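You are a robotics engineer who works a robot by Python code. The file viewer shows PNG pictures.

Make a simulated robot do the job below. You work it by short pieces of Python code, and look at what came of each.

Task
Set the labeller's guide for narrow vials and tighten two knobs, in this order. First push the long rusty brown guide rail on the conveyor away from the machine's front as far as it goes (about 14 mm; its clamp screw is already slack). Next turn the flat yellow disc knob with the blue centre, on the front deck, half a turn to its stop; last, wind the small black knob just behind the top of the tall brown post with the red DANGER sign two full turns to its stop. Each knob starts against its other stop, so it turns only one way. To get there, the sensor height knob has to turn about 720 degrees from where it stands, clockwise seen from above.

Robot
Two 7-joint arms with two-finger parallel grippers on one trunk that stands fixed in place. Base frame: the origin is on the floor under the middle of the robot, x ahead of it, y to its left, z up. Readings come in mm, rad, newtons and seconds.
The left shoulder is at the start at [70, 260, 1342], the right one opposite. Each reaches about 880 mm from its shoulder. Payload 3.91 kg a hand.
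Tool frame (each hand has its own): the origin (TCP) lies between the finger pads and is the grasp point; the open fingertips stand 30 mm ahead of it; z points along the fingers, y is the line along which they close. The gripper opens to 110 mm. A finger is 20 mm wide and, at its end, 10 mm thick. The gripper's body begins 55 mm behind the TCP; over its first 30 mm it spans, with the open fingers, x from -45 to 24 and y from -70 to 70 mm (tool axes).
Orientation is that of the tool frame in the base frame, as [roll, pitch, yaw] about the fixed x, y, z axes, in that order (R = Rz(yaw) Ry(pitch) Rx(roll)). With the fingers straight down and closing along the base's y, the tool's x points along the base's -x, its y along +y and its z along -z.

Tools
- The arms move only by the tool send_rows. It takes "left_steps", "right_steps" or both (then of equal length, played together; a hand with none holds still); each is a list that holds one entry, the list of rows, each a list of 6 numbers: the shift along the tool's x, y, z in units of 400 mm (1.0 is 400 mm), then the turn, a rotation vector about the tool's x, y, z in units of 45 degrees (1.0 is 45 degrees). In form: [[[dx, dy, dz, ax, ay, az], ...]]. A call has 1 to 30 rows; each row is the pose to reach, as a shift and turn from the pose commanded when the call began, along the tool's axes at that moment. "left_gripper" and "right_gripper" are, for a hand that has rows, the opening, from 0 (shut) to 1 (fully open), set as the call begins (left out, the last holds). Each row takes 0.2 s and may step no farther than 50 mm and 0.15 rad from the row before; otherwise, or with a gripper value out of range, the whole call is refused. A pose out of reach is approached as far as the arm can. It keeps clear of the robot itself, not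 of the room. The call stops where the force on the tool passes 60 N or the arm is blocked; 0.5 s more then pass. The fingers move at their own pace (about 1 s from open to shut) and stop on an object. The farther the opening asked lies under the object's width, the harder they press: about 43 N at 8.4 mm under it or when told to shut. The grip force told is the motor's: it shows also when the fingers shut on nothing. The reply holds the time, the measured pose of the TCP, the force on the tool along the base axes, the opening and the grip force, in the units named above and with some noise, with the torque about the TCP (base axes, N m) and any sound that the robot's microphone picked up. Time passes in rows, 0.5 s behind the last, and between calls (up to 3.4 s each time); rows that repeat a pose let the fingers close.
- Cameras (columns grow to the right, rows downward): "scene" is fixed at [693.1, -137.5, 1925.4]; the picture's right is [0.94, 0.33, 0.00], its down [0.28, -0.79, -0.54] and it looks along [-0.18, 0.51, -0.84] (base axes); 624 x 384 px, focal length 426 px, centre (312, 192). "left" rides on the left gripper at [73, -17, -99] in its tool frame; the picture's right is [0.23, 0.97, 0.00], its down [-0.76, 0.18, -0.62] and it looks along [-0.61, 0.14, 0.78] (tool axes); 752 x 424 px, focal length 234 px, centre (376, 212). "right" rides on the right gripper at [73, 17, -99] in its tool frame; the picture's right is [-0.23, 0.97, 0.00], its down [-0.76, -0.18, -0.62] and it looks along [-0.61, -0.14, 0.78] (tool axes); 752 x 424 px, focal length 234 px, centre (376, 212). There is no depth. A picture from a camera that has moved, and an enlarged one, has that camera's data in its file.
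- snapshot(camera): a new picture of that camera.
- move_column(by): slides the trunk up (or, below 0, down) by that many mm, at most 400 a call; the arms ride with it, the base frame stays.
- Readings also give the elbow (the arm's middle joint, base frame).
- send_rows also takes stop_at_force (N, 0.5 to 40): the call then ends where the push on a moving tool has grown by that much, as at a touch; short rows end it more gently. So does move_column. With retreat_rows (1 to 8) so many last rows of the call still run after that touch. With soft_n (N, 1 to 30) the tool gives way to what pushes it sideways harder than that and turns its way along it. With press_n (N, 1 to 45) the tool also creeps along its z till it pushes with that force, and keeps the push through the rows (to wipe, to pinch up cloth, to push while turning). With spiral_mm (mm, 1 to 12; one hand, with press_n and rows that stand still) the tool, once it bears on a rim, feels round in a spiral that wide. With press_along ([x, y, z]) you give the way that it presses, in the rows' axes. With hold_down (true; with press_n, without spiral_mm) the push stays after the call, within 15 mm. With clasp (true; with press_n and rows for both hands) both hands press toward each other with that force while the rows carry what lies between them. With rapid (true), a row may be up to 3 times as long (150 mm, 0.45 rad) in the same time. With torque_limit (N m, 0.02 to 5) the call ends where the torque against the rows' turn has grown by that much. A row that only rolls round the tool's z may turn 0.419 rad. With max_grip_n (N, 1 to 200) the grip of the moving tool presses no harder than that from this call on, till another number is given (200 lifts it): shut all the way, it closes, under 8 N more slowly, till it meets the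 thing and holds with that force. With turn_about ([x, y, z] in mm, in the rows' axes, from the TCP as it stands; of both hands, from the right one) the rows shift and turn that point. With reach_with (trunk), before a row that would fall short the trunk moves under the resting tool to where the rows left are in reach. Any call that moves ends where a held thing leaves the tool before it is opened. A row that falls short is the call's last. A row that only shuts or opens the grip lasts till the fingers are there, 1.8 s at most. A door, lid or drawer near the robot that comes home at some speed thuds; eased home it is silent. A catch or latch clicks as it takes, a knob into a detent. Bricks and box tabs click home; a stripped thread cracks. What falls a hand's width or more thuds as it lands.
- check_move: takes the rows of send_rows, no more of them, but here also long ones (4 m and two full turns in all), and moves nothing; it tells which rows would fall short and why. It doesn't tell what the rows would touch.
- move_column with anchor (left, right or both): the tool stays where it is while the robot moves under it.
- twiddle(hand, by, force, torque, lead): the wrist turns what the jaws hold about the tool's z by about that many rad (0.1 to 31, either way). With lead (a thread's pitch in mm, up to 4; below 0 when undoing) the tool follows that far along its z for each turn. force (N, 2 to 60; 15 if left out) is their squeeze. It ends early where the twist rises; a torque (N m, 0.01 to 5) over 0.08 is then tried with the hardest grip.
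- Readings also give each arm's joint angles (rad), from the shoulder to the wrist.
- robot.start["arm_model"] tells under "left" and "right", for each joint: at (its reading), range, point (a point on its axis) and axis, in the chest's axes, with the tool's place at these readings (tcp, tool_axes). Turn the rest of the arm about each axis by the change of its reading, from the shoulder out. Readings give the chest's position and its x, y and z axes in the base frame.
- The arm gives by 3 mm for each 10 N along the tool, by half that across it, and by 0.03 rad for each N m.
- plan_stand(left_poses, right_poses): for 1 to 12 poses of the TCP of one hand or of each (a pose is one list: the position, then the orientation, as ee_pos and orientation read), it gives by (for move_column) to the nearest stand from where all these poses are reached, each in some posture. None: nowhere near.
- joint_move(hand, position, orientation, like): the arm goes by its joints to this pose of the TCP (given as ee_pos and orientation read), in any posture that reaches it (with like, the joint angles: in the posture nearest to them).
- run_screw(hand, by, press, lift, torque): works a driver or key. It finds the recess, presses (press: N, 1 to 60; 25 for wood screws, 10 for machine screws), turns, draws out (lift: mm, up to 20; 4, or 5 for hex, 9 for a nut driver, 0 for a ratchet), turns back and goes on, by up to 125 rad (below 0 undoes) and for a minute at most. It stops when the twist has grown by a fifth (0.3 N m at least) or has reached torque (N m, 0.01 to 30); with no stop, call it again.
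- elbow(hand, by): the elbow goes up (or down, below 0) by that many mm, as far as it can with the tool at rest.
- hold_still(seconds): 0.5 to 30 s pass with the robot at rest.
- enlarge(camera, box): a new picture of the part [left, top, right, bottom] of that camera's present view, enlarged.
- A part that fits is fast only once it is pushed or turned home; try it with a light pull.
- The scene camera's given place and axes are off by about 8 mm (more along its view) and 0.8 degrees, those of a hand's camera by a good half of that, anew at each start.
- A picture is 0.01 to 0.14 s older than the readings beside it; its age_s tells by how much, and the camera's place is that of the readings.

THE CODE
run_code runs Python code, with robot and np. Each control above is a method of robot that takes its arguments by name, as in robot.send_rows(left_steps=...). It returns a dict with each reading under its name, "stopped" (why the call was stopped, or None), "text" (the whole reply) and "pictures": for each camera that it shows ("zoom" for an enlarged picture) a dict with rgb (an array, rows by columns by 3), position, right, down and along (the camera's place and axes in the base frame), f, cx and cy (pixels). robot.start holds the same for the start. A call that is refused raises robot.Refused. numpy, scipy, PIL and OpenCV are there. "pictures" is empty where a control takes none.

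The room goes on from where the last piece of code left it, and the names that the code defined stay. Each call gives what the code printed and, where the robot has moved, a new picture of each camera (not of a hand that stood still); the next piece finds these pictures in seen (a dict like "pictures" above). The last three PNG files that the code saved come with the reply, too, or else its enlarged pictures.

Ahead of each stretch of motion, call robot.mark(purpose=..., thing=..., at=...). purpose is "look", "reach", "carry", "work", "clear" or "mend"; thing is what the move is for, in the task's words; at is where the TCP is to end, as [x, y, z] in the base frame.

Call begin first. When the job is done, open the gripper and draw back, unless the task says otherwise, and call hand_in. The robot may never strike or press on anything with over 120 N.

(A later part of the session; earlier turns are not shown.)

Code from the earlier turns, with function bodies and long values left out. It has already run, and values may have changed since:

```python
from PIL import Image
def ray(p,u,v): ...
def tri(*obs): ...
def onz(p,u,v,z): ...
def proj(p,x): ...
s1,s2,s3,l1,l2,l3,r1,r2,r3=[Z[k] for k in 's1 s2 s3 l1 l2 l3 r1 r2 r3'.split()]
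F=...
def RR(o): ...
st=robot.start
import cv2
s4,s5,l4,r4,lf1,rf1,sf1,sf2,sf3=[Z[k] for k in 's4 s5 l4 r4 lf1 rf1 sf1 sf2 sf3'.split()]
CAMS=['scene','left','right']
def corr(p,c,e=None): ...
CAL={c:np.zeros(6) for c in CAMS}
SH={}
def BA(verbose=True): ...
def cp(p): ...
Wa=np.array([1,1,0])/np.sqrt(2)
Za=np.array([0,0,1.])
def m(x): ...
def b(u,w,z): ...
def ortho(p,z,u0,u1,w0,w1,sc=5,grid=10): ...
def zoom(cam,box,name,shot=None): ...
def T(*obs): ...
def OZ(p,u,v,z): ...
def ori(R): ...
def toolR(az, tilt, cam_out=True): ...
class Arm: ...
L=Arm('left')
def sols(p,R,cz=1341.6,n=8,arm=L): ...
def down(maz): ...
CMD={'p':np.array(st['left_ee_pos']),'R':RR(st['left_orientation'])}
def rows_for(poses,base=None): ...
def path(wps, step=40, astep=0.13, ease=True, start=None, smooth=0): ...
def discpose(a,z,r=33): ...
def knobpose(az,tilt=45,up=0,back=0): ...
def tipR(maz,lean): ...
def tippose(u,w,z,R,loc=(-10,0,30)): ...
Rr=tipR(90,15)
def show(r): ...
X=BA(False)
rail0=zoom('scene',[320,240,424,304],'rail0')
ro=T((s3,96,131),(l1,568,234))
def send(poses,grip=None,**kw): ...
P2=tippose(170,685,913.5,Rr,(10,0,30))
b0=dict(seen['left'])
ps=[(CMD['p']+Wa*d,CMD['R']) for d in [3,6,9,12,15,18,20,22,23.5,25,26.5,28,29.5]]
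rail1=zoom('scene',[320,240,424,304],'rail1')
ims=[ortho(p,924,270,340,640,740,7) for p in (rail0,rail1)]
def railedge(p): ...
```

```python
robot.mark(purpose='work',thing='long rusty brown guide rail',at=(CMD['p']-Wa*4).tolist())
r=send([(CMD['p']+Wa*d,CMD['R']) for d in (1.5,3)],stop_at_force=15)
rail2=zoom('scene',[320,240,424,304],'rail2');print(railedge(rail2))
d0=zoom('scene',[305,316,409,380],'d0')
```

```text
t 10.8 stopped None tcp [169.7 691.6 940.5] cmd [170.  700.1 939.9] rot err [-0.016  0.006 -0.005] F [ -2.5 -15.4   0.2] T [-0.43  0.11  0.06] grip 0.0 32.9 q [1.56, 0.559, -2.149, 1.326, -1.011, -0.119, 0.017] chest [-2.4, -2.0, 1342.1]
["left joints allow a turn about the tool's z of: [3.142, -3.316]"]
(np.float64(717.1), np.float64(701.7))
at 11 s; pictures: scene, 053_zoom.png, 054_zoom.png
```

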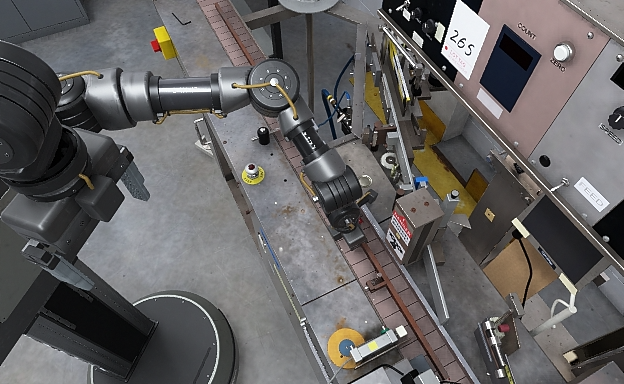

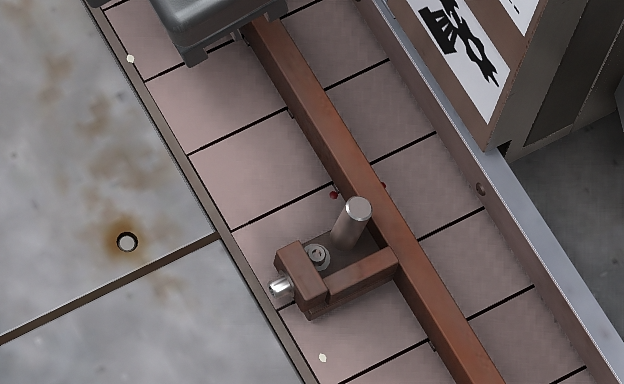

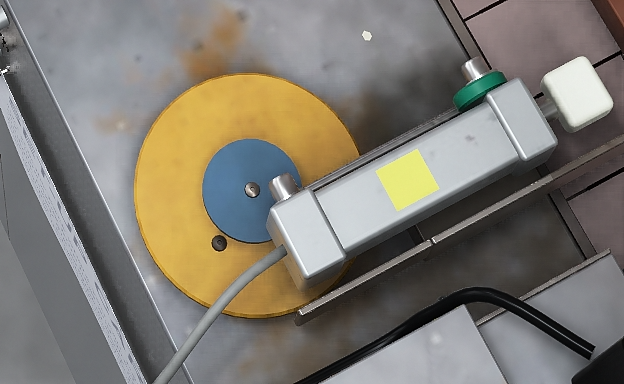

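```python
ims=[ortho(p,934,390,460,480,600,5) for p in (d0,r3,l2)]
Image.fromarray(np.hstack(ims)).save('o1.png')
# gripper body half-width from the hand camera
pl=dict(st['pictures']['left']);pl['cam']='left';pl['shot']='none'
q=cp(pl);R=RR(st['left_orientation']);t=np.array(st['left_ee_pos'])
for px in[(123,243),(20,345),(632,395),(575,308)]:
    o,d=ray(q,*px);o=R.T@(o-t);d=R.T@d;print(px,(o+d*(24-o[0])/d[0]).round(),(o+d*(-55-o[2])/d[2]).round())
print(OZ(d0,252.5,190,912.2),OZ(d0,219,243,909))
```

```text
(123, 243) [ 24. -55. -59.] [ 19. -60. -55.]
(20, 345) [ 24. -54. -78.] [ -52. -120.  -55.]
(632, 395) [ 24.  53. -78.] [-52. 163. -55.]
(575, 308) [ 24.  54. -59.] [ 19.  62. -55.]
[399.4 551.3 912.2] [410.2 531.2 909. ]
at 11 s; pictures: o1.png
```

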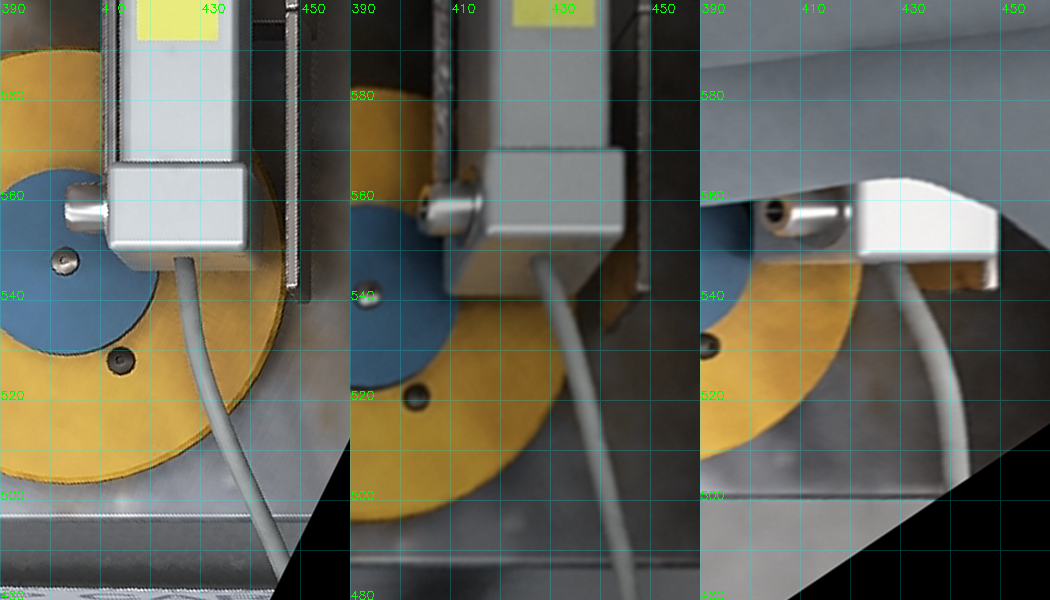

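```python
DC=np.array([399.4,551.2])
def discpose(a,z,r=35): return tippose(DC[0]+r*np.cos(np.radians(a)),DC[1]+r*np.sin(np.radians(a)),z,Rr)
print(robot.check_move(left_steps=[rows_for([discpose(288,920)]+[discpose(a,905) for a in range(288,85,-15)])])['text'])
q=np.array(r['left_joint angles'])
for a in (288,240,180,130,93):
    q,e,an=L.ik(*discpose(a,905),q);print(a,q.round(2),round(e,1));assert e<1
P3=discpose(287,916)
ps=path([tippose(172,668,916,Rr),tippose(205,635,950,Rr),tippose(375,520,945,Rr),tippose(403,517,930,Rr),P3],step=30,smooth=.6)
print([m(p+R@np.array([-10,0,30])).tolist() for p,R in ps])
robot.mark(purpose='reach',thing='flat yellow disc knob with the blue centre',at=P3[0].tolist())
r=send(ps)
```

```text
every row is in reach
288 [ 1.44 -0.2  -2.14  0.63 -1.17  0.08  0.15] 0.0
240 [ 1.47 -0.07 -2.06  0.89 -1.19 -0.04  0.24] 0.0
180 [ 1.47 -0.   -2.07  0.92 -1.16 -0.04  0.2 ] 0.0
130 [ 1.45 -0.06 -2.12  0.69 -1.13  0.06  0.08] 0.0
93 [ 1.37 -0.24 -2.35  0.28 -1.1   0.36 -0.03] 0.0
[[170.6, 689.0, 910.7], [173.6, 672.0, 916.5], [186.7, 653.3, 931.2], [203.8, 637.1, 946.0], [225.7, 621.0, 949.4], [249.2, 605.1, 948.7], [272.8, 589.1, 948.0], [296.4, 573.2, 947.3], [320.0, 557.2, 946.6], [343.5, 541.3, 945.9], [367.2, 525.9, 944.7], [391.4, 518.3, 935.9], [405.4, 517.3, 924.4], [409.6, 517.7, 916.0]]
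t 14.0 stopped None tcp [409.6 518.7 948.3] cmd [409.6 519.6 947.6] rot err [0.002 0.003 0.   ] F [ 0.7  0.6 -0.4] T [-0.01 -0.04 -0.05] grip 0.0 33.6 q [1.464, -0.194, -2.124, 0.663, -1.189, 0.082, 0.166] chest [0.3, 0.3, 1341.9]
["left joints allow a turn about the tool's z of: [3.491, -5.934]"]
at 14 s; pictures: scene, left
```

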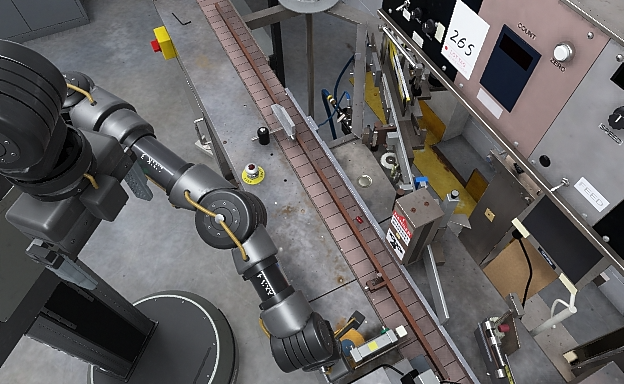

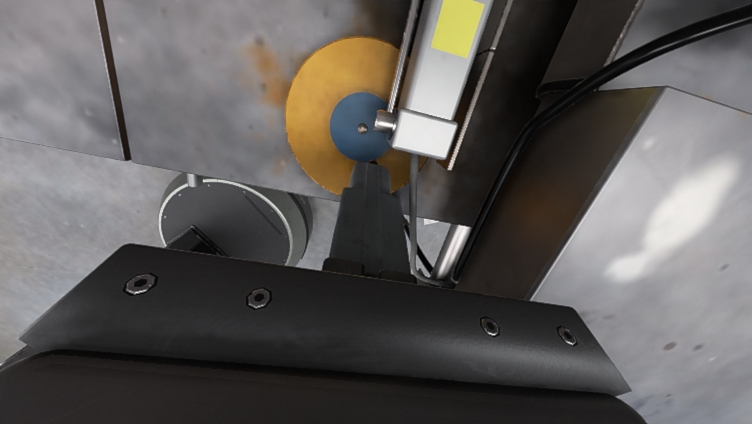

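```python
c1=zoom('left',[260,25,480,225],'c1','left3')
print(proj(cp(c1),X['disc screw']),proj(cp(c1),X['disc hole']),proj(cp(c1),X['yellow sq']))
Image.fromarray(ortho(c1,909,345,455,495,605,6)).save('o1.png')
robot.mark(purpose='reach',thing='flat yellow disc knob with the blue centre',at=(CMD['p']-Za*9).tolist())
r=send([(CMD['p']-Za*d,CMD['R']) for d in (2.5,5,7,8.5,10,11.5,13)],stop_at_force=3.5)
```

```text
[361.14937877 218.12686104] [383.8456802  294.68918626] [5.62342474e+02 2.94434412e-01]
t 16.0 stopped stopped in row 7 (left hand): the force on the tool changed by as much as was asked; the commanded pose now lies on the row's line, as far along as the tool got tcp [409.6 519.9 938. ] cmd [409.6 519.9 938. ] rot err [0. 0. 0.] F [ 1.5 -1.1  0.6] T [ 0.01  0.   -0.02] grip 0.0 33.1 q [1.442, -0.204, -2.138, 0.628, -1.173, 0.086, 0.154] chest [0.2, 0.3, 1341.8]
["left joints allow a turn about the tool's z of: [3.491, -5.76]", "stopped in row 7 (left hand): the force on the tool changed by as much as was asked; the commanded pose now lies on the row's line, as far along as the tool got"]
at 16 s; pictures: scene, left, o1.png
```

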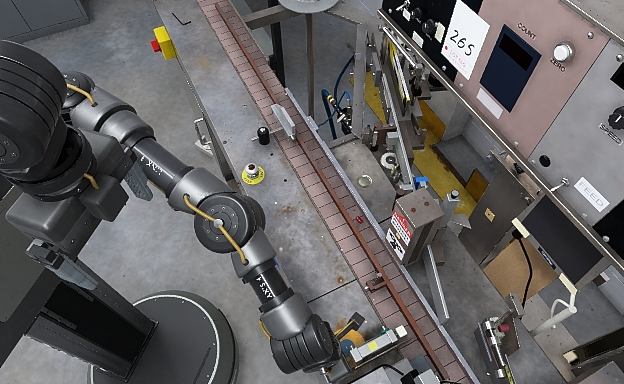

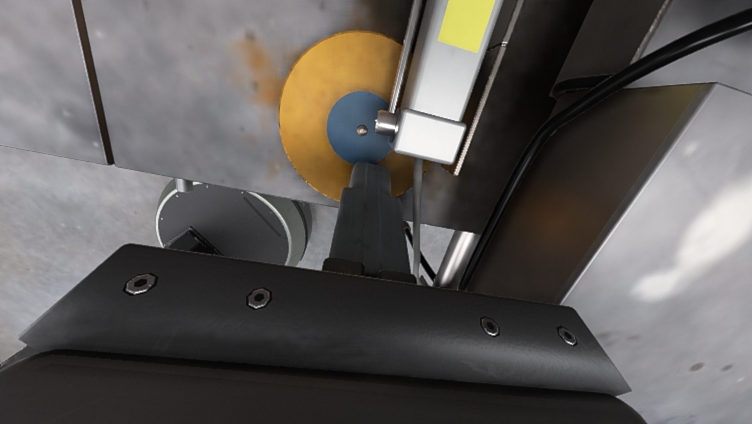

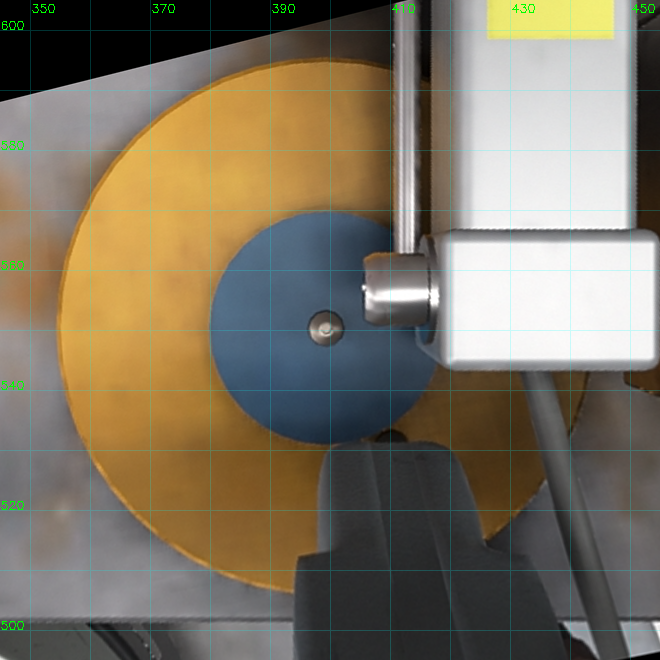

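```python
def arc(a0,a1,n,r=35):
    c=lambda a:b(r*np.cos(np.radians(a)),r*np.sin(np.radians(a)),0)
    return [(CMD['p']+c(a)-c(a0),CMD['R']) for a in np.linspace(a0,a1,n+1)[1:]]
ps=arc(287,242,5)
robot.mark(purpose='work',thing='flat yellow disc knob with the blue centre',at=ps[-1][0].tolist())
r=send(ps,press_n=7,press_along=(CMD['R'].T@-Za).tolist())
print('aimed',m(ps[-1][0]))
c2=zoom('left',[290,25,530,245],'c2','left4')
Image.fromarray(ortho(c2,909,345,455,495,605,6)).save('o1.png')
```

```text
t 17.4 stopped None tcp [384.7 522.8 938. ] cmd [384.7 522.8 938. ] rot err [0. 0. 0.] F [0.1 0.4 4.9] T [-0.   -0.01  0.02] grip 0.0 33.2 q [1.47, -0.08, -2.072, 0.88, -1.183, -0.033, 0.246] chest [-0.1, 0.7, 1341.8]
["left joints allow a turn about the tool's z of: [3.491, -6.109]"]
aimed [383.  522.5 938. ]
at 17 s; pictures: scene, left, o1.png
```

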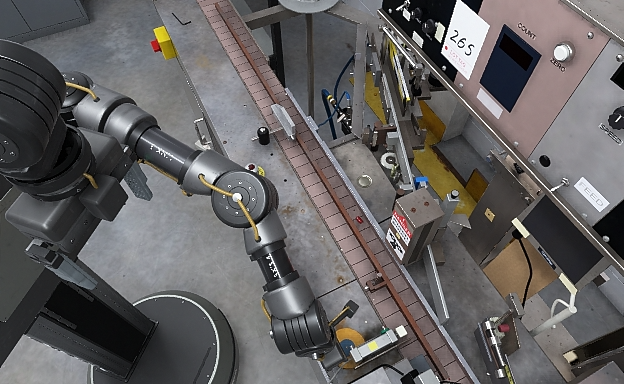

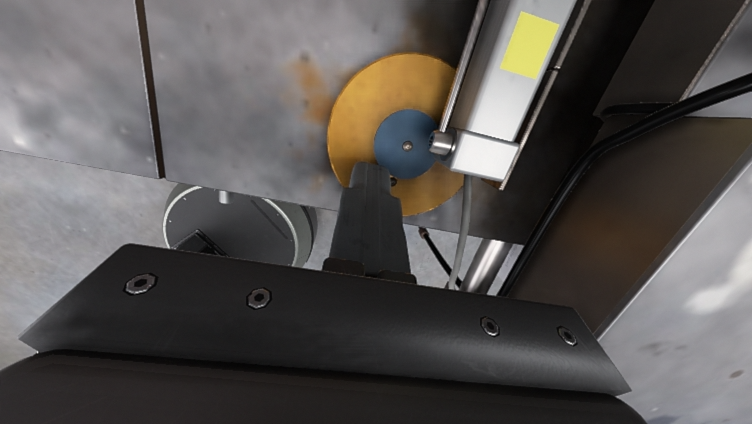

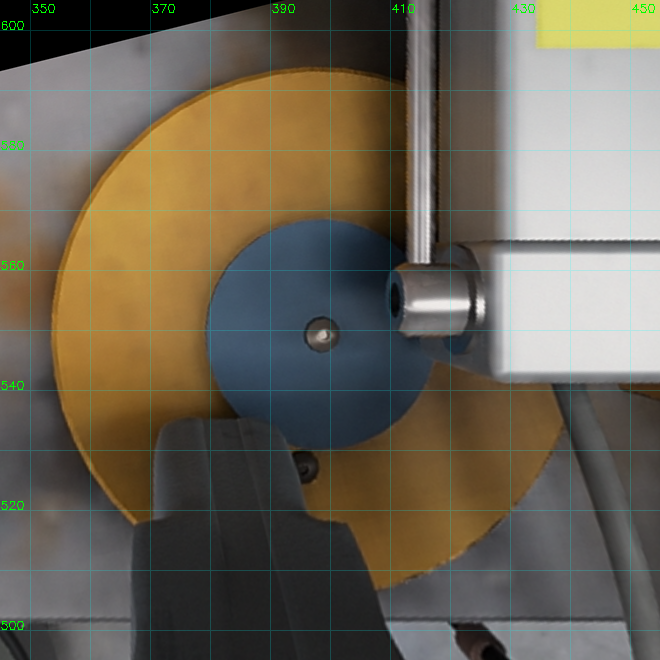

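```python
CMD['p']=b(383.0,522.5,938.0)
ps=arc(242,98,18)
robot.mark(purpose='work',thing='flat yellow disc knob with the blue centre',at=ps[-1][0].tolist())
r=send(ps,press_n=8,press_along=(CMD['R'].T@-Za).tolist())
print('aimed',m(ps[-1][0]))
c3=zoom('left',[270,110,510,300],'c3','left5')
Image.fromarray(ortho(c3,909,345,455,495,605,6)).save('o1.png')
```

```text
t 21.4 stopped None tcp [394.8 588.1 939. ] cmd [394.8 588.1 939. ] rot err [0. 0. 0.] F [-1.1 -1.8  8.8] T [-0.06 -0.   -0.02] grip 0.0 33.4 q [1.395, -0.211, -2.285, 0.353, -1.112, 0.284, -0.028] chest [0.2, -0.4, 1341.8]
["left joints allow a turn about the tool's z of: [3.316, -3.142]"]
aimed [394.6 588.1 938. ]
at 21 s; pictures: scene, left, o1.png
```

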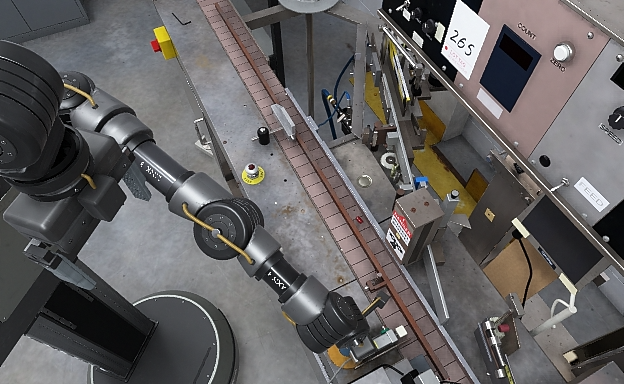

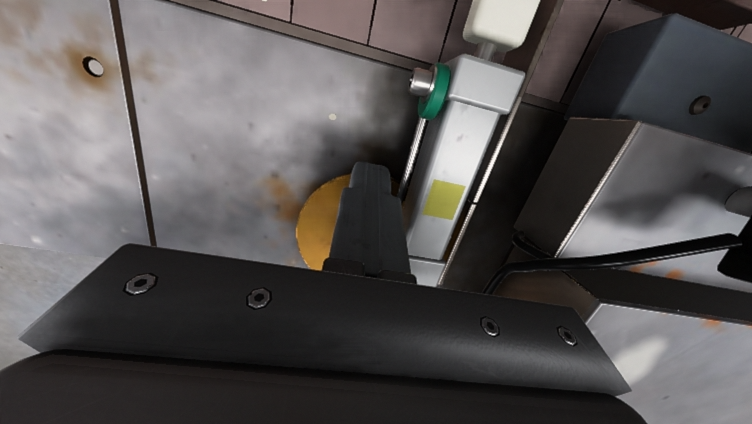

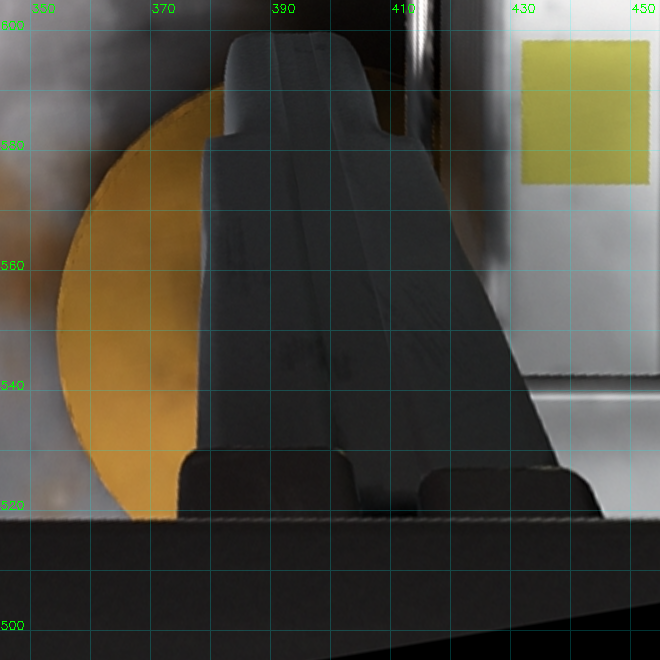

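```python
P4=discpose(200,910)
ps=[discpose(98,912),discpose(104,917),discpose(125,918),discpose(150,918),discpose(175,917),discpose(195,914),P4]
robot.mark(purpose='reach',thing='flat yellow disc knob with the blue centre',at=P4[0].tolist())
r=send(ps)
c4=zoom('left',[300,70,540,260],'c4','left6')
Image.fromarray(ortho(c4,909,345,455,495,605,6)).save('o1.png')
```

```text
t 23.4 stopped None tcp [366.8 540.  938.2] cmd [366.5 541.1 941.6] rot err [0.002 0.001 0.001] F [-0.1 -0.1  0.4] T [ 0.    0.03 -0.03] grip 0.0 33.6 q [1.463, -0.007, -2.011, 0.934, -1.206, -0.093, 0.213] chest [-0.4, -0.6, 1341.0]
["left joints allow a turn about the tool's z of: [3.491, -3.142]"]
at 23 s; pictures: scene, left, o1.png
```

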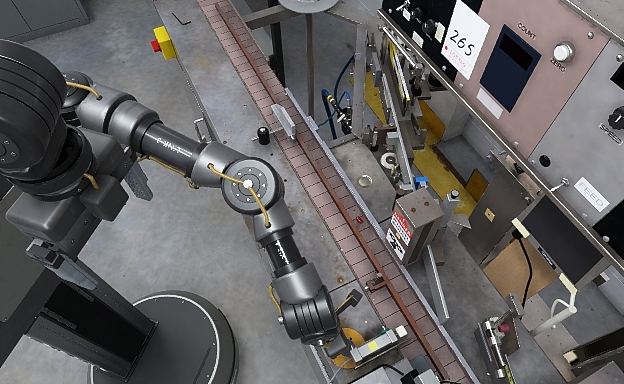

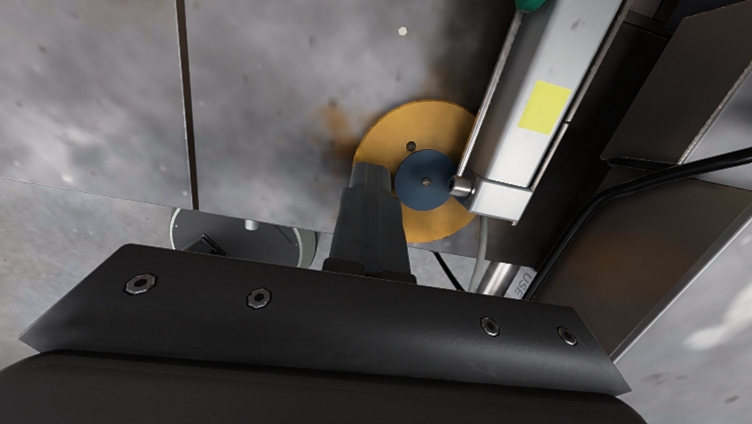

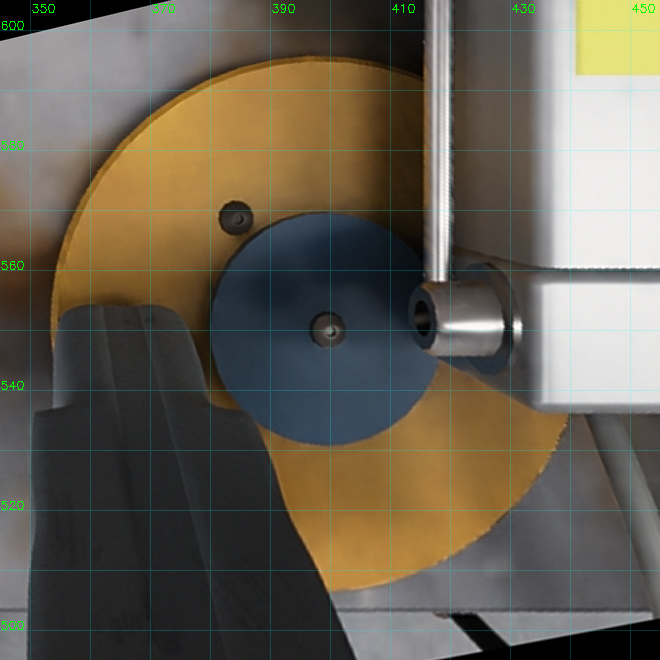

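```python
CMD['p']=b(366.6,540.5,938.2)
ps=[(CMD['p']-Za*1.5,CMD['R'])]+[(p-Za*1.5,R) for p,R in arc(200,172,7)]
robot.mark(purpose='work',thing='flat yellow disc knob with the blue centre',at=ps[-1][0].tolist())
r=send(ps,press_n=8,press_along=(CMD['R'].T@-Za).tolist())
aim=ps[-1][0];print('aimed',m(aim))
c5=zoom('left',[300,90,540,280],'c5','left7')
Image.fromarray(ortho(c5,909,345,455,495,605,6)).save('o1.png')
```

```text
t 25.5 stopped None tcp [364.9 556.3 938.7] cmd [364.9 556.3 938.7] rot err [0. 0. 0.] F [-1.1 -4.5  9.1] T [-0.17 -0.01 -0.01] grip 0.0 33.4 q [1.459, 0.003, -2.021, 0.883, -1.187, -0.065, 0.159] chest [-1.3, -1.6, 1340.4]
["left joints allow a turn about the tool's z of: [3.491, -6.283]"]
aimed [364.8 557.3 936.7]
at 26 s; pictures: scene, left, o1.png
```

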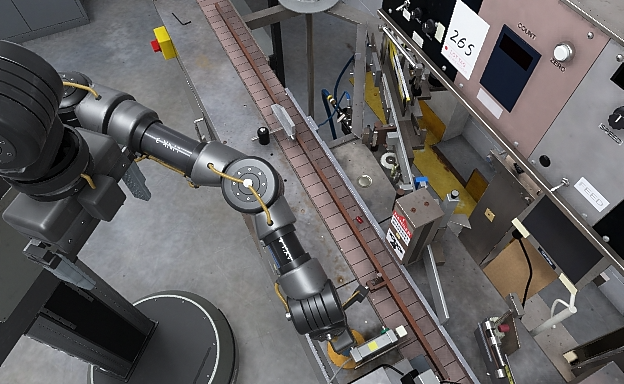

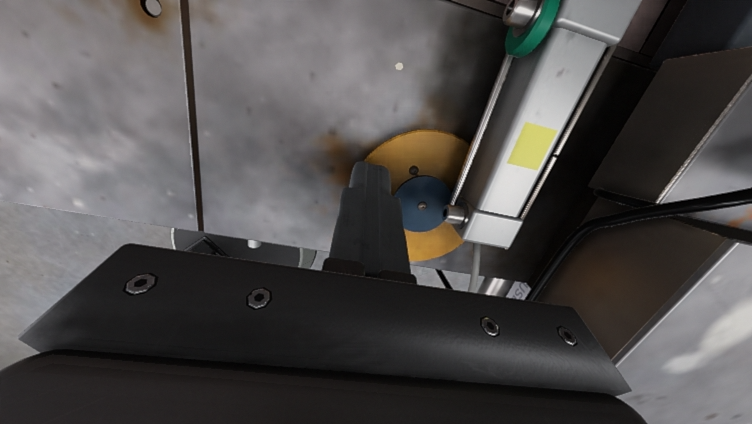

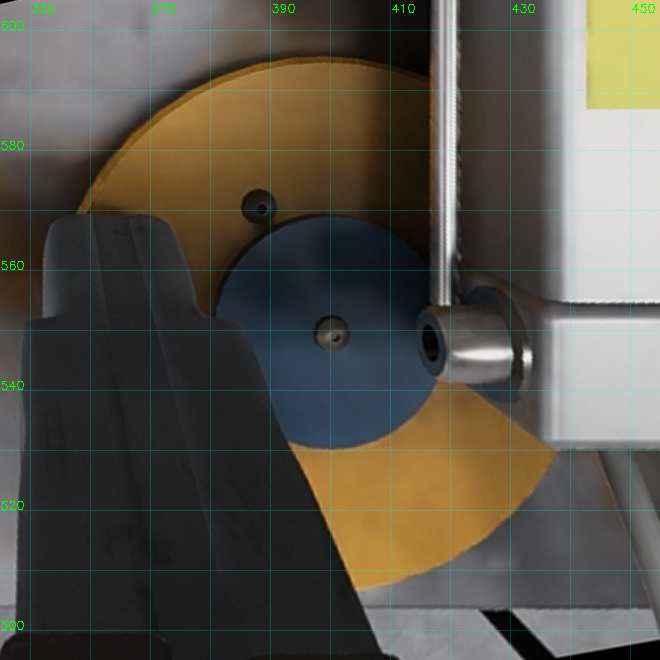

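```python
K=X['black knob top'].copy()
print('knob dia',np.linalg.norm(OZ(s3,397,137,K[2])-OZ(s3,447,139,K[2])),'col',T((s3,373,144),(l3,433,302)),T((s3,386,186),(l3,391,308)),OZ(s3,447,183,1134))
for cz in (1341.6,1400):
 for tilt in(40,45,50,55,60):
  for nm,seed in(('out',[1.76,.65,-1.96,1.08,-.76,-.2,-.95]),):
    qm,e,a=L.ik(*knobpose(10,tilt),seed,cz,mid=.02);lim=[]
    for sg in(1,-1):
        q=qm;az=10
        while True:
            q2,e,a=L.ik(*knobpose(az+sg*2,tilt),q,cz,mid=.05)
            if e>.5 or a>.003:break
            q=q2;az+=sg*2
        lim.append((az,q.round(2).tolist()))
    print(cz,tilt,nm,lim)
```

```text
knob dia 17.513708916160468 col (array([ 251.7,  867.3, 1133.6]), [0.3, 0.3]) (array([ 268.7,  860.5, 1134.2]), [0.3, 0.3]) [ 277.5  880.6 1134. ]
1341.6 40 out [(70, [1.45, 0.13, -0.66, 0.23, -0.05, -1.4, -1.82]), (-44, [1.6, 0.45, -2.49, 0.21, -0.0, 1.16, -1.28])]
1341.6 45 out [(72, [1.44, 0.11, -0.76, 0.22, -0.03, -1.39, -1.76]), (-44, [1.62, 0.5, -2.27, 0.3, -0.3, 1.07, -1.6])]
1341.6 50 out [(72, [1.43, 0.15, -0.88, 0.29, -0.26, -1.42, -1.49]), (-46, [1.58, 0.52, -2.19, 0.29, -0.22, 1.09, -1.61])]
1341.6 55 out [(74, [1.42, 0.08, -0.96, 0.19, -0.01, -1.38, -1.65]), (-46, [1.56, 0.56, -2.04, 0.33, -0.3, 1.05, -1.75])]
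1341.6 60 out [(74, [1.4, 0.1, -1.07, 0.26, -0.11, -1.41, -1.5]), (-48, [1.47, 0.54, -2.04, 0.19, -0.01, 1.17, -1.55])]
1400 40 out [(66, [1.36, 0.18, -0.7, 0.3, -0.27, -1.32, -1.62]), (-40, [1.54, 0.46, -2.33, 0.28, -0.26, 1.0, -1.52])]
1400 45 out [(68, [1.35, 0.17, -0.82, 0.3, -0.26, -1.32, -1.53]), (-42, [1.52, 0.49, -2.22, 0.28, -0.24, 1.0, -1.59])]
1400 50 out [(70, [1.34, 0.13, -0.9, 0.27, -0.14, -1.32, -1.55]), (-44, [1.46, 0.51, -2.18, 0.24, -0.08, 1.05, -1.54])]
1400 55 out [(70, [1.34, 0.14, -1.03, 0.29, -0.22, -1.32, -1.41]), (-44, [1.44, 0.54, -2.01, 0.28, -0.17, 1.01, -1.69])]
1400 60 out [(70, [1.33, 0.13, -1.13, 0.3, -0.23, -1.32, -1.33]), (-44, [1.4, 0.57, -1.89, 0.29, -0.17, 1.0, -1.76])]
at 26 s; pictures: none, as the robot has not moved
```

```python
PK=knobpose(52,45,back=45)
WP=[(CMD['p']+Za*25,Rr),tippose(350,580,1060,tipR(92,22)),tippose(305,690,1190,tipR(95,38)),tippose(275,790,1200,tipR(97,45)),PK]
psK=path(WP,step=38,smooth=1.2)
print(len(psK),[m(p+R@np.array([-10,0,30])).tolist() for p,R in psK])
print(robot.check_move(left_steps=[rows_for(psK+[knobpose(a) for a in(52,30,0,-20,-36,0,30,52,56,60)])])['text'])
s7=zoom('scene',[330,10,490,170],'s7')
im=Image.fromarray(st['pictures']['left']['rgb']).crop((400,110,720,290)).resize((1280,720),Image.BICUBIC);im.save('o1.png')
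Image.fromarray(s7['rgb']).resize((1248,768),Image.BICUBIC).save('o2.png')
```

```text
15 [[364.9, 554.3, 919.7], [363.0, 557.6, 944.3], [359.2, 564.2, 981.2], [354.9, 571.6, 1017.9], [349.2, 583.0, 1052.7], [341.3, 601.5, 1084.3], [331.5, 625.4, 1113.3], [321.5, 649.8, 1142.1], [311.4, 675.2, 1169.1], [300.9, 705.2, 1187.0], [290.0, 740.1, 1195.0], [280.0, 776.5, 1194.9], [272.4, 810.7, 1186.5], [269.3, 832.1, 1174.4], [267.8, 842.7, 1168.0]]
every row is in reach
at 26 s; pictures: scene, o1.png, o2.png
```

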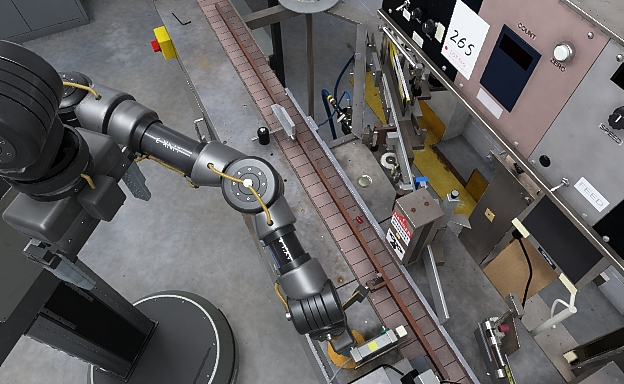

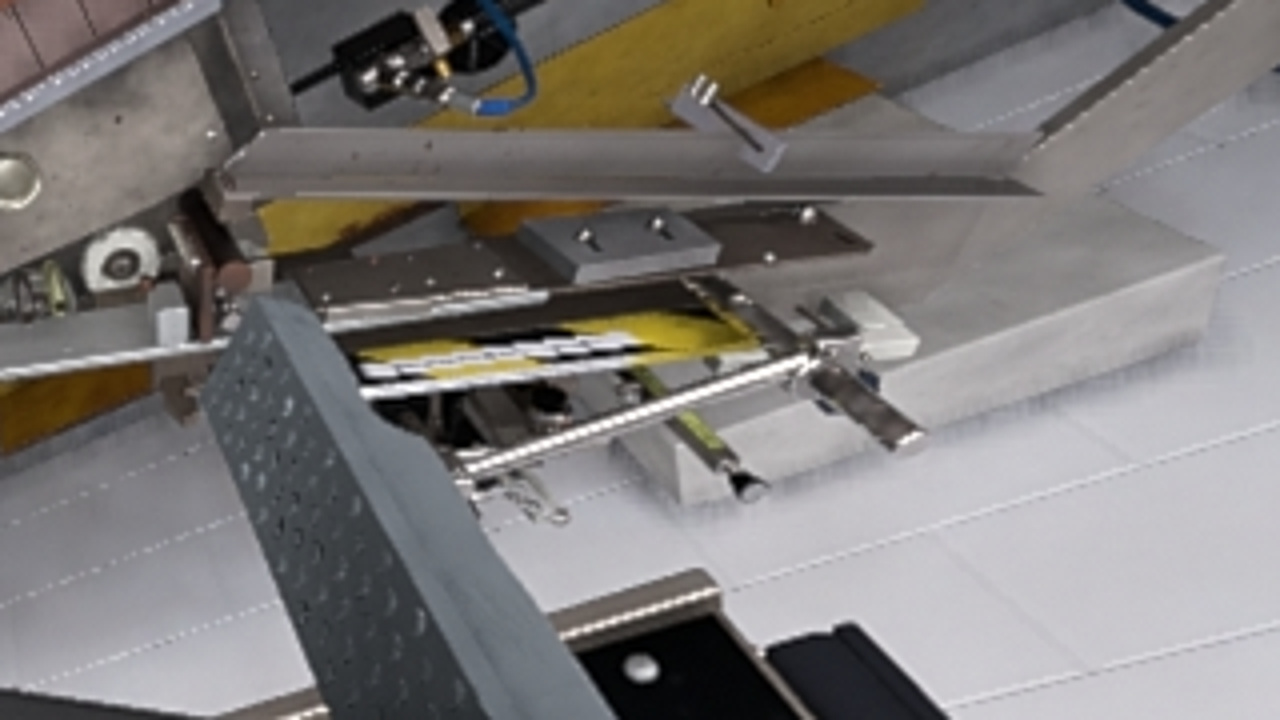

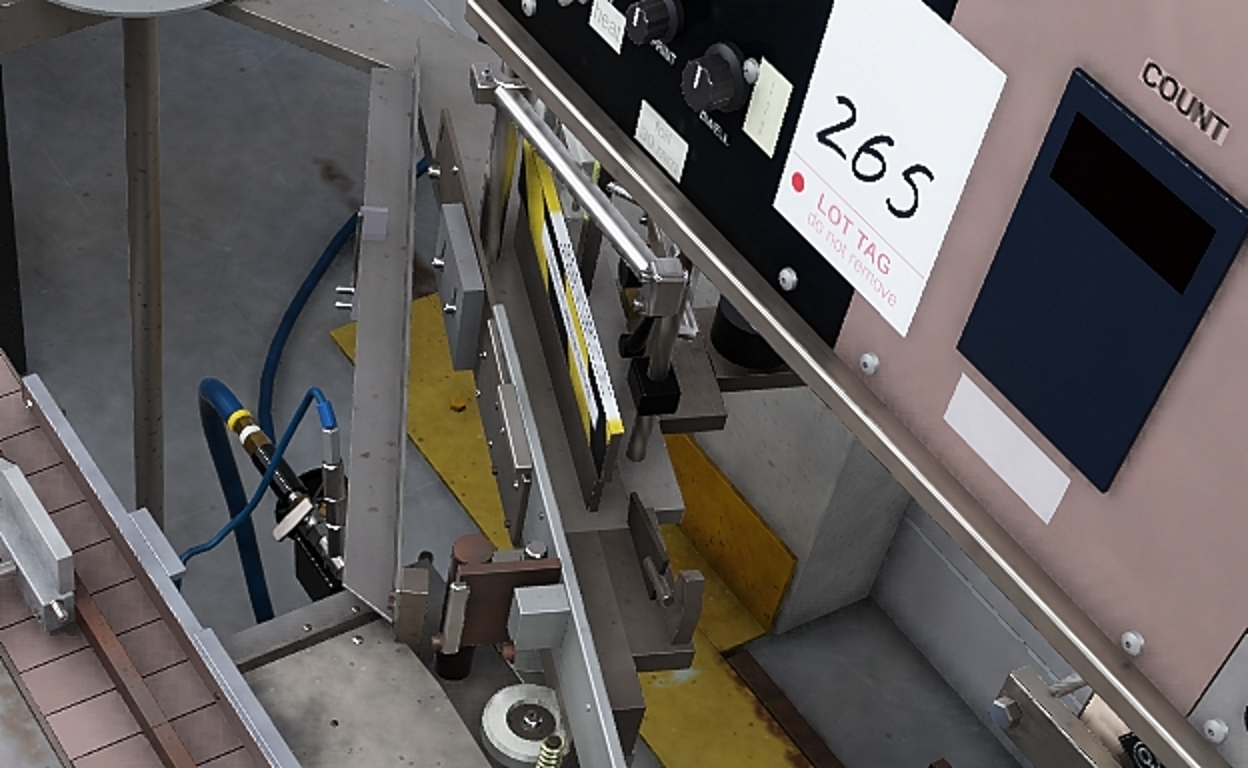

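```python
print('rod clamp',T((s7,330,134),(lf1,622,365)))
up=[(CMD['p']+Za*d,CMD['R']) for d in(6,22,52)]
robot.mark(purpose='clear',thing='flat yellow disc knob with the blue centre',at=up[-1][0].tolist())
r=send(up)
CMD['p']=np.array(r['left_ee_pos']);CMD['R']=Rr
psK=path(WP[1:],step=40,smooth=1.2)
robot.mark(purpose='reach',thing='small black knob behind the top of the DANGER post',at=PK[0].tolist())
r=send(psK,40/110)
k1=zoom('left',[300,90,450,210],'k1','left8')
print(proj(cp(k1),K))
d1=zoom('scene',[305,316,409,380],'d1')
ks1=zoom('scene',[385,150,489,214],'ks1')
```

```text
rod clamp (array([-168.4, 1082. , 1070.7]), [6.9, 6.9])
t 26.6 stopped None tcp [365.9 555.1 987.7] cmd [364.9 556.3 990.7] rot err [ 0.007 -0.003 -0.001] F [ 1.1 -0.1  0.5] T [ 0.01  0.   -0.01] grip 0.0 33.7 q [1.545, 0.04, -1.969, 0.997, -1.271, -0.068, 0.206] chest [-0.9, -0.5, 1340.8]
["left joints allow a turn about the tool's z of: [3.491, -2.967]"]
t 29.8 stopped None tcp [ 267.9  832.3 1196. ] cmd [ 269.6  828.7 1196.2] rot err [-0.005 -0.002 -0.002] F [-0.4 -0.5  1.2] T [-0.   -0.01 -0.02] grip 40.0 0.1 q [1.822, 0.195, -2.269, 0.689, -1.211, -0.119, -0.143] chest [-0.5, -0.5, 1340.9]
["left joints allow a turn about the tool's z of: [2.967, -6.283]"]
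[370.230112   228.37803819]
at 30 s; pictures: scene, left, 079_zoom.png, 080_zoom.png, 081_zoom.png
```

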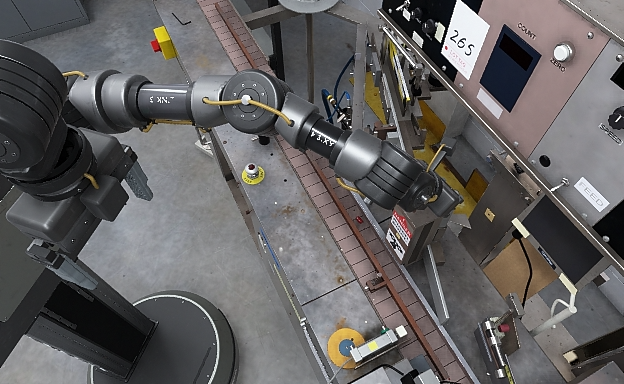

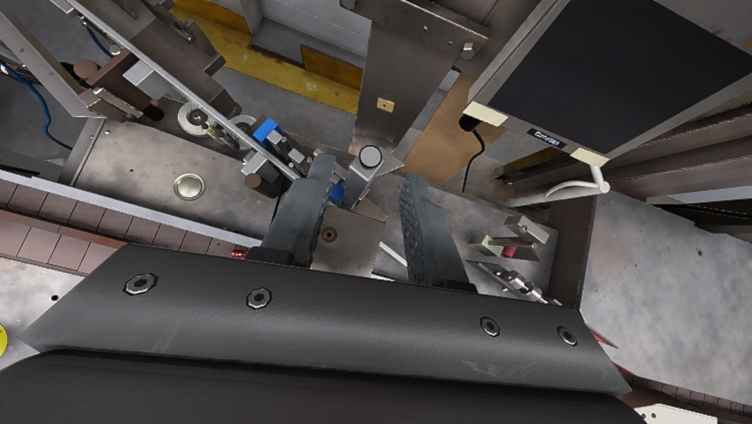

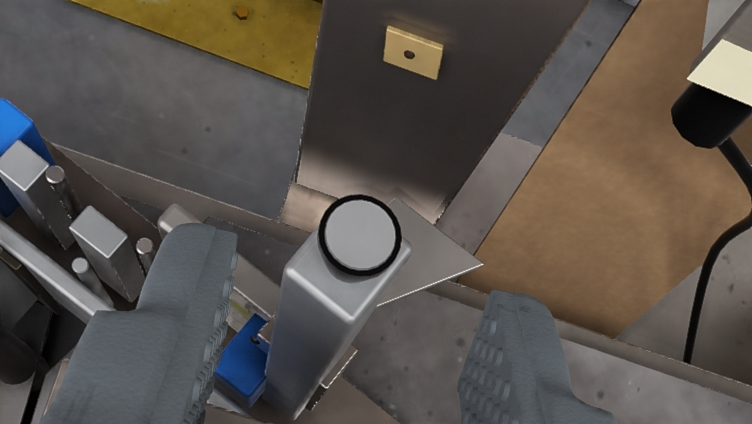

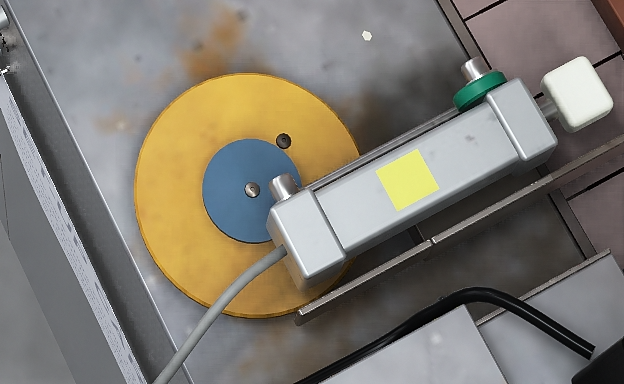

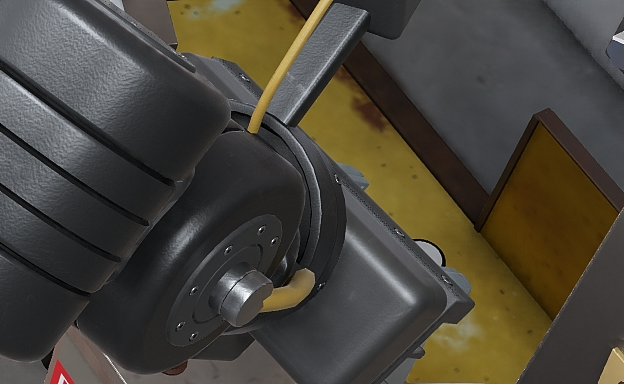

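```python
a_=OZ(d0,219,243,909)[:2]-DC;b_=OZ(d1,284,141,909)[:2]-DC
print('disc turned',np.degrees(np.arctan2(*a_[::-1])-np.arctan2(*b_[::-1]))%360)
k2=zoom('left',[308,125,433,195],'k2','left8')
k3=zoom('left',[160,150,400,285],'k3','left8')
print(proj(cp(k2),K),{n:proj(cp(k3),X[n]).round(1) for n in('plug','post screw2','post c3')})
print(OZ(k1,360,234,K[2]),T((s3,422,137),(l3,414,350),(k1,360,234)))
```

```text
disc turned 179.79834774481193
[393.31671323 179.63737679] {'plug': array([ 95.2, 113.5]), 'post screw2': array([540.3, 260.6]), 'post c3': array([715.4, 225.2])}
[ 262.3  872.4 1149.8] (array([ 263.3,  873.3, 1150.1]), [1.2, 0.2, 1.3])
at 30 s; pictures: 083_zoom.png, 084_zoom.png
```

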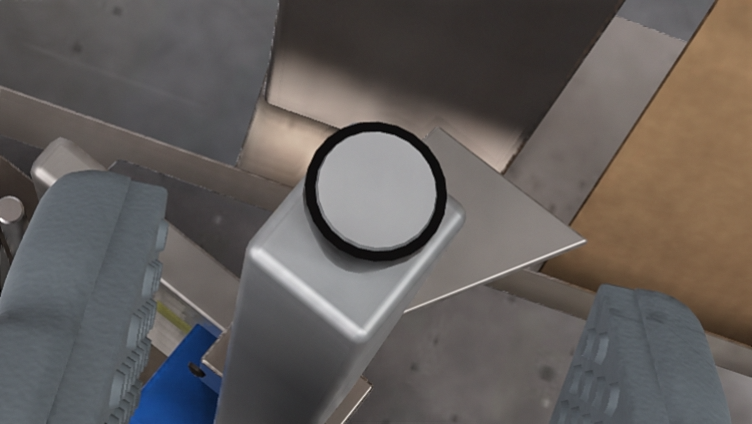

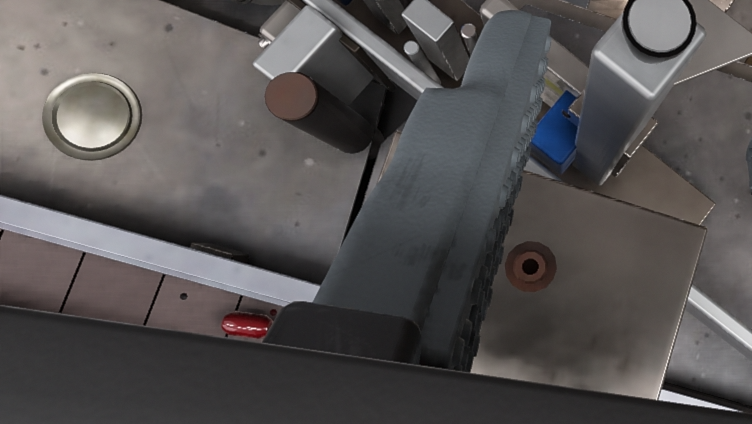

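```python
F['black knob top'].append((k2,376,191));F['plug'].append((k3,92,116));F['post screw2'].append((k3,530.5,267));F['post c3'].append((k3,707,229))
F['roller']=[(s3,96,131),(l1,568,234),(k3,290.5,96.5)]
F['brass hole']=[(l3,640,219),(k1,409,54.5)]
X=BA(False)
for c in CAMS: print(c,CAL[c][:3].round(1),np.degrees(CAL[c][3:]).round(2))
print({k:v.round(3) for k,v in SH.items()})
for n in ['black knob top','post screw2','post c3','disc screw','brass hole','roller']: print(n,m(X[n]),[np.round(proj(cp(p),X[n])-[u,v],1).tolist() for p,u,v in F[n]])
K=X['black knob top'].copy()
print(np.linalg.norm(OZ(k2,305,191,K[2])-OZ(k2,447,191,K[2])))
rr=robot.snapshot(camera='left');print(rr['text'])
```

```text
scene [-4.5 -8.6 13.4] [-0.23 -0.5   0.86]
left [ 2.  -0.6  9.8] [-0.04  0.34 -0.31]
right [2.6 1.8 9.2] [-0.19 -0.    0.06]
{'left0': array([-0.05 , -0.419, -0.204,  0.001,  0.001,  0.001]), 'right0': array([ 0.101, -0.136,  0.148, -0.   ,  0.   , -0.002]), 'left1': array([ 0.054, -0.01 , -0.098, -0.   ,  0.   , -0.   ]), 'left8': array([ 0.694, -0.094,  0.018, -0.001,  0.001,  0.001])}
black knob top [ 263.   873.8 1148.4] [[-0.7, 0.6], [0.1, 0.5], [0.0, -0.2]]
post screw2 [ 252.2  812.5 1136.6] [[-0.4, -0.4], [-0.1, -0.1], [0.4, -0.2]]
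post c3 [ 290.4  833.6 1130.8] [[1.0, -0.9], [-0.2, -1.6], [0.2, 0.3]]
disc screw [398.8 551.5 910.7] [[-0.4, 0.2], [0.1, 0.4], [-0.0, -0.1]]
brass hole [ 268.7 1055.5  920. ] [[0.7, 0.6], [0.0, 0.7]]
roller [134.9 849.1 991.7] [[-0.3, -0.2], [-0.1, 0.1], [0.3, -0.1]]
16.924833824885898
taken
at 30 s; pictures: none, as the robot has not moved
```

```python
K=b(262.8,873.3,1149.3)
CMD['p']=np.array(r['left_ee_pos']);CMD['R']=RR(r['left_orientation'])
ps=path([knobpose(55,45)],step=15)
robot.mark(purpose='reach',thing='small black knob behind the top of the DANGER post',at=ps[-1][0].tolist())
r=send(ps,30/110)
def findknob(save=None):
    p=zoom('left',[308,150,433,220],'kk','leftx')
    g=cv2.GaussianBlur(cv2.cvtColor(np.ascontiguousarray(p['rgb']),cv2.COLOR_RGB2GRAY),(0,0),1.2).astype(float)
    return p,g
p,g=findknob();print(proj(cp(p),K))
```

```text
t 31.4 stopped None tcp [ 264.5  858.4 1162.4] cmd [ 265.3  859.4 1163.9] rot err [ 0.003 -0.001 -0.002] F [ 0.6 -0.1 -0.6] T [-0.04 -0.02  0.02] grip 29.9 0.1 q [1.639, 0.051, -2.424, 0.216, -1.136, 0.096, -0.272] chest [0.2, 0.1, 1342.7]
["left joints allow a turn about the tool's z of: [2.793, -3.142]"]
[373.56999784 183.57893576]
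at 31 s; pictures: scene, left, 087_zoom.png
```

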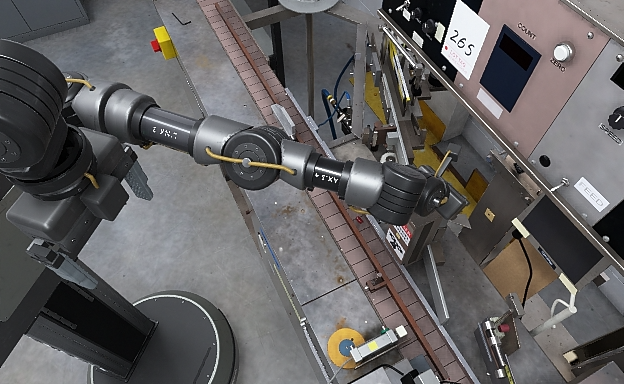

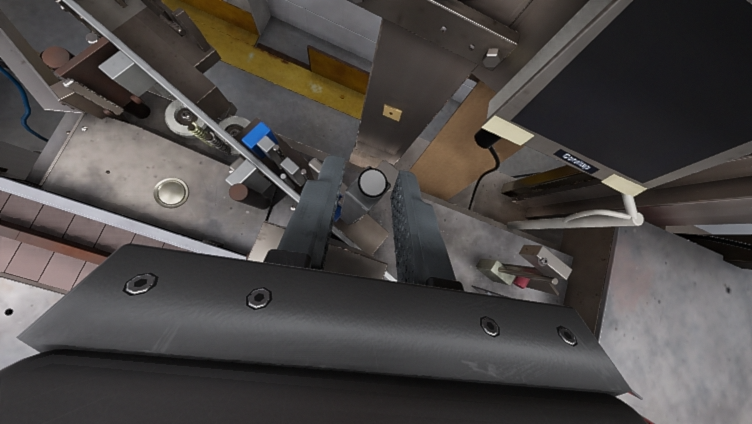

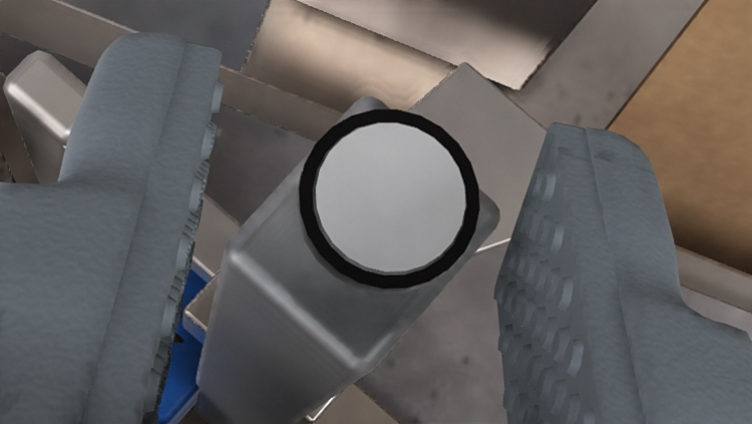

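```python
from scipy.ndimage import map_coordinates
_pl=dict(st['pictures']['left']);_q=corr(_pl,CAL['left']);_R=RR(st['left_orientation']);_t=np.array(st['left_ee_pos'])
TC={'position':_R.T@(_q['position']-_t),'right':_R.T@_q['right'],'down':_R.T@_q['down'],'along':_R.T@_q['along']}
def toolcam(p): q=dict(p);q.update(TC);return q
def findknob(guess=None):
    p=zoom('left',[308,150,433,220],'kk','leftx')
    g0=cv2.cvtColor(np.ascontiguousarray(p['rgb']),cv2.COLOR_RGB2GRAY).astype('f4');g=cv2.GaussianBlur(g0,(0,0),1.0)
    yy,xx=np.mgrid[-90:91,-90:91];rr_=np.hypot(xx,yy)
    A_=((rr_>60)&(rr_<72)).astype('f4');B_=((rr_>78)&(rr_<86)).astype('f4')
    resp=cv2.filter2D(np.log(g+10),-1,A_/A_.sum()-B_/B_.sum());sub=resp[100:300,280:480];iy,ix=np.unravel_index(sub.argmax(),sub.shape)
    c=np.array([ix+280.,iy+100.]);th=np.radians(np.arange(0,360,.5));rs=np.arange(66,86,.1)
    for _ in range(3):
        pr=map_coordinates(g,[c[1]+np.outer(np.sin(th),rs),c[0]+np.outer(np.cos(th),rs)],order=3)
        d=-np.gradient(pr,axis=1);wt=np.clip(d-.5*d.max(1,keepdims=True),0,None);re=(wt*rs).sum(1)/wt.sum(1)
        c+=2*np.array([(re*np.cos(th)).mean(),(re*np.sin(th)).mean()])
    sp=np.fft.rfft(re-re.mean())/len(re)*2
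    o,dd=ray(toolcam(p),*c)
    return dict(p=p,c=c,r=re.mean(),sp=sp,o=o,d=dd,g=g0)
def knob_tool(k,R,depth=None):
    depth=depth or 134.3*R0px/k['r']
    return k['o']+k['d']*depth/(k['d']@TC['along'])
k=findknob();R0px=k['r']
print(k['c'],k['r'],[(i,round(abs(k['sp'][i]),2)) for i in np.argsort(-abs(k['sp']))[:6]])
print('depth pred',(K-cp(k['p'])['position'])@cp(k['p'])['along'],'knob in tool',knob_tool(k,None).round(1))
for px in((222,50),(553,122)):
    o,d=ray(toolcam(k['p']),*px);print((o+d*(28-o[2])/d[2]).round(1))
c=k['c'];im=cv2.GaussianBlur(k['g'],(0,0),2)[int(c[1])-90:int(c[1])+90,int(c[0])-90:int(c[0])+90];md=np.median(im[50:130,50:130])
Image.fromarray(np.clip((im-md)*8+128,0,255).astype('u1')).resize((540,540)).save('o1.png')
```

```text
[390.01560636 197.435544  ] 75.21466935170346 [(np.int64(2), np.float64(1.21)), (np.int64(3), np.float64(0.33)), (np.int64(24), np.float64(0.22)), (np.int64(4), np.float64(0.11)), (np.int64(12), np.float64(0.09)), (np.int64(11), np.float64(0.08))]
depth pred 128.0664035640668 knob in tool [ 0.9  2.1 25.1]
[ 10.8 -15.9  28. ]
[10.8 15.6 28. ]
at 31 s; pictures: o1.png
```

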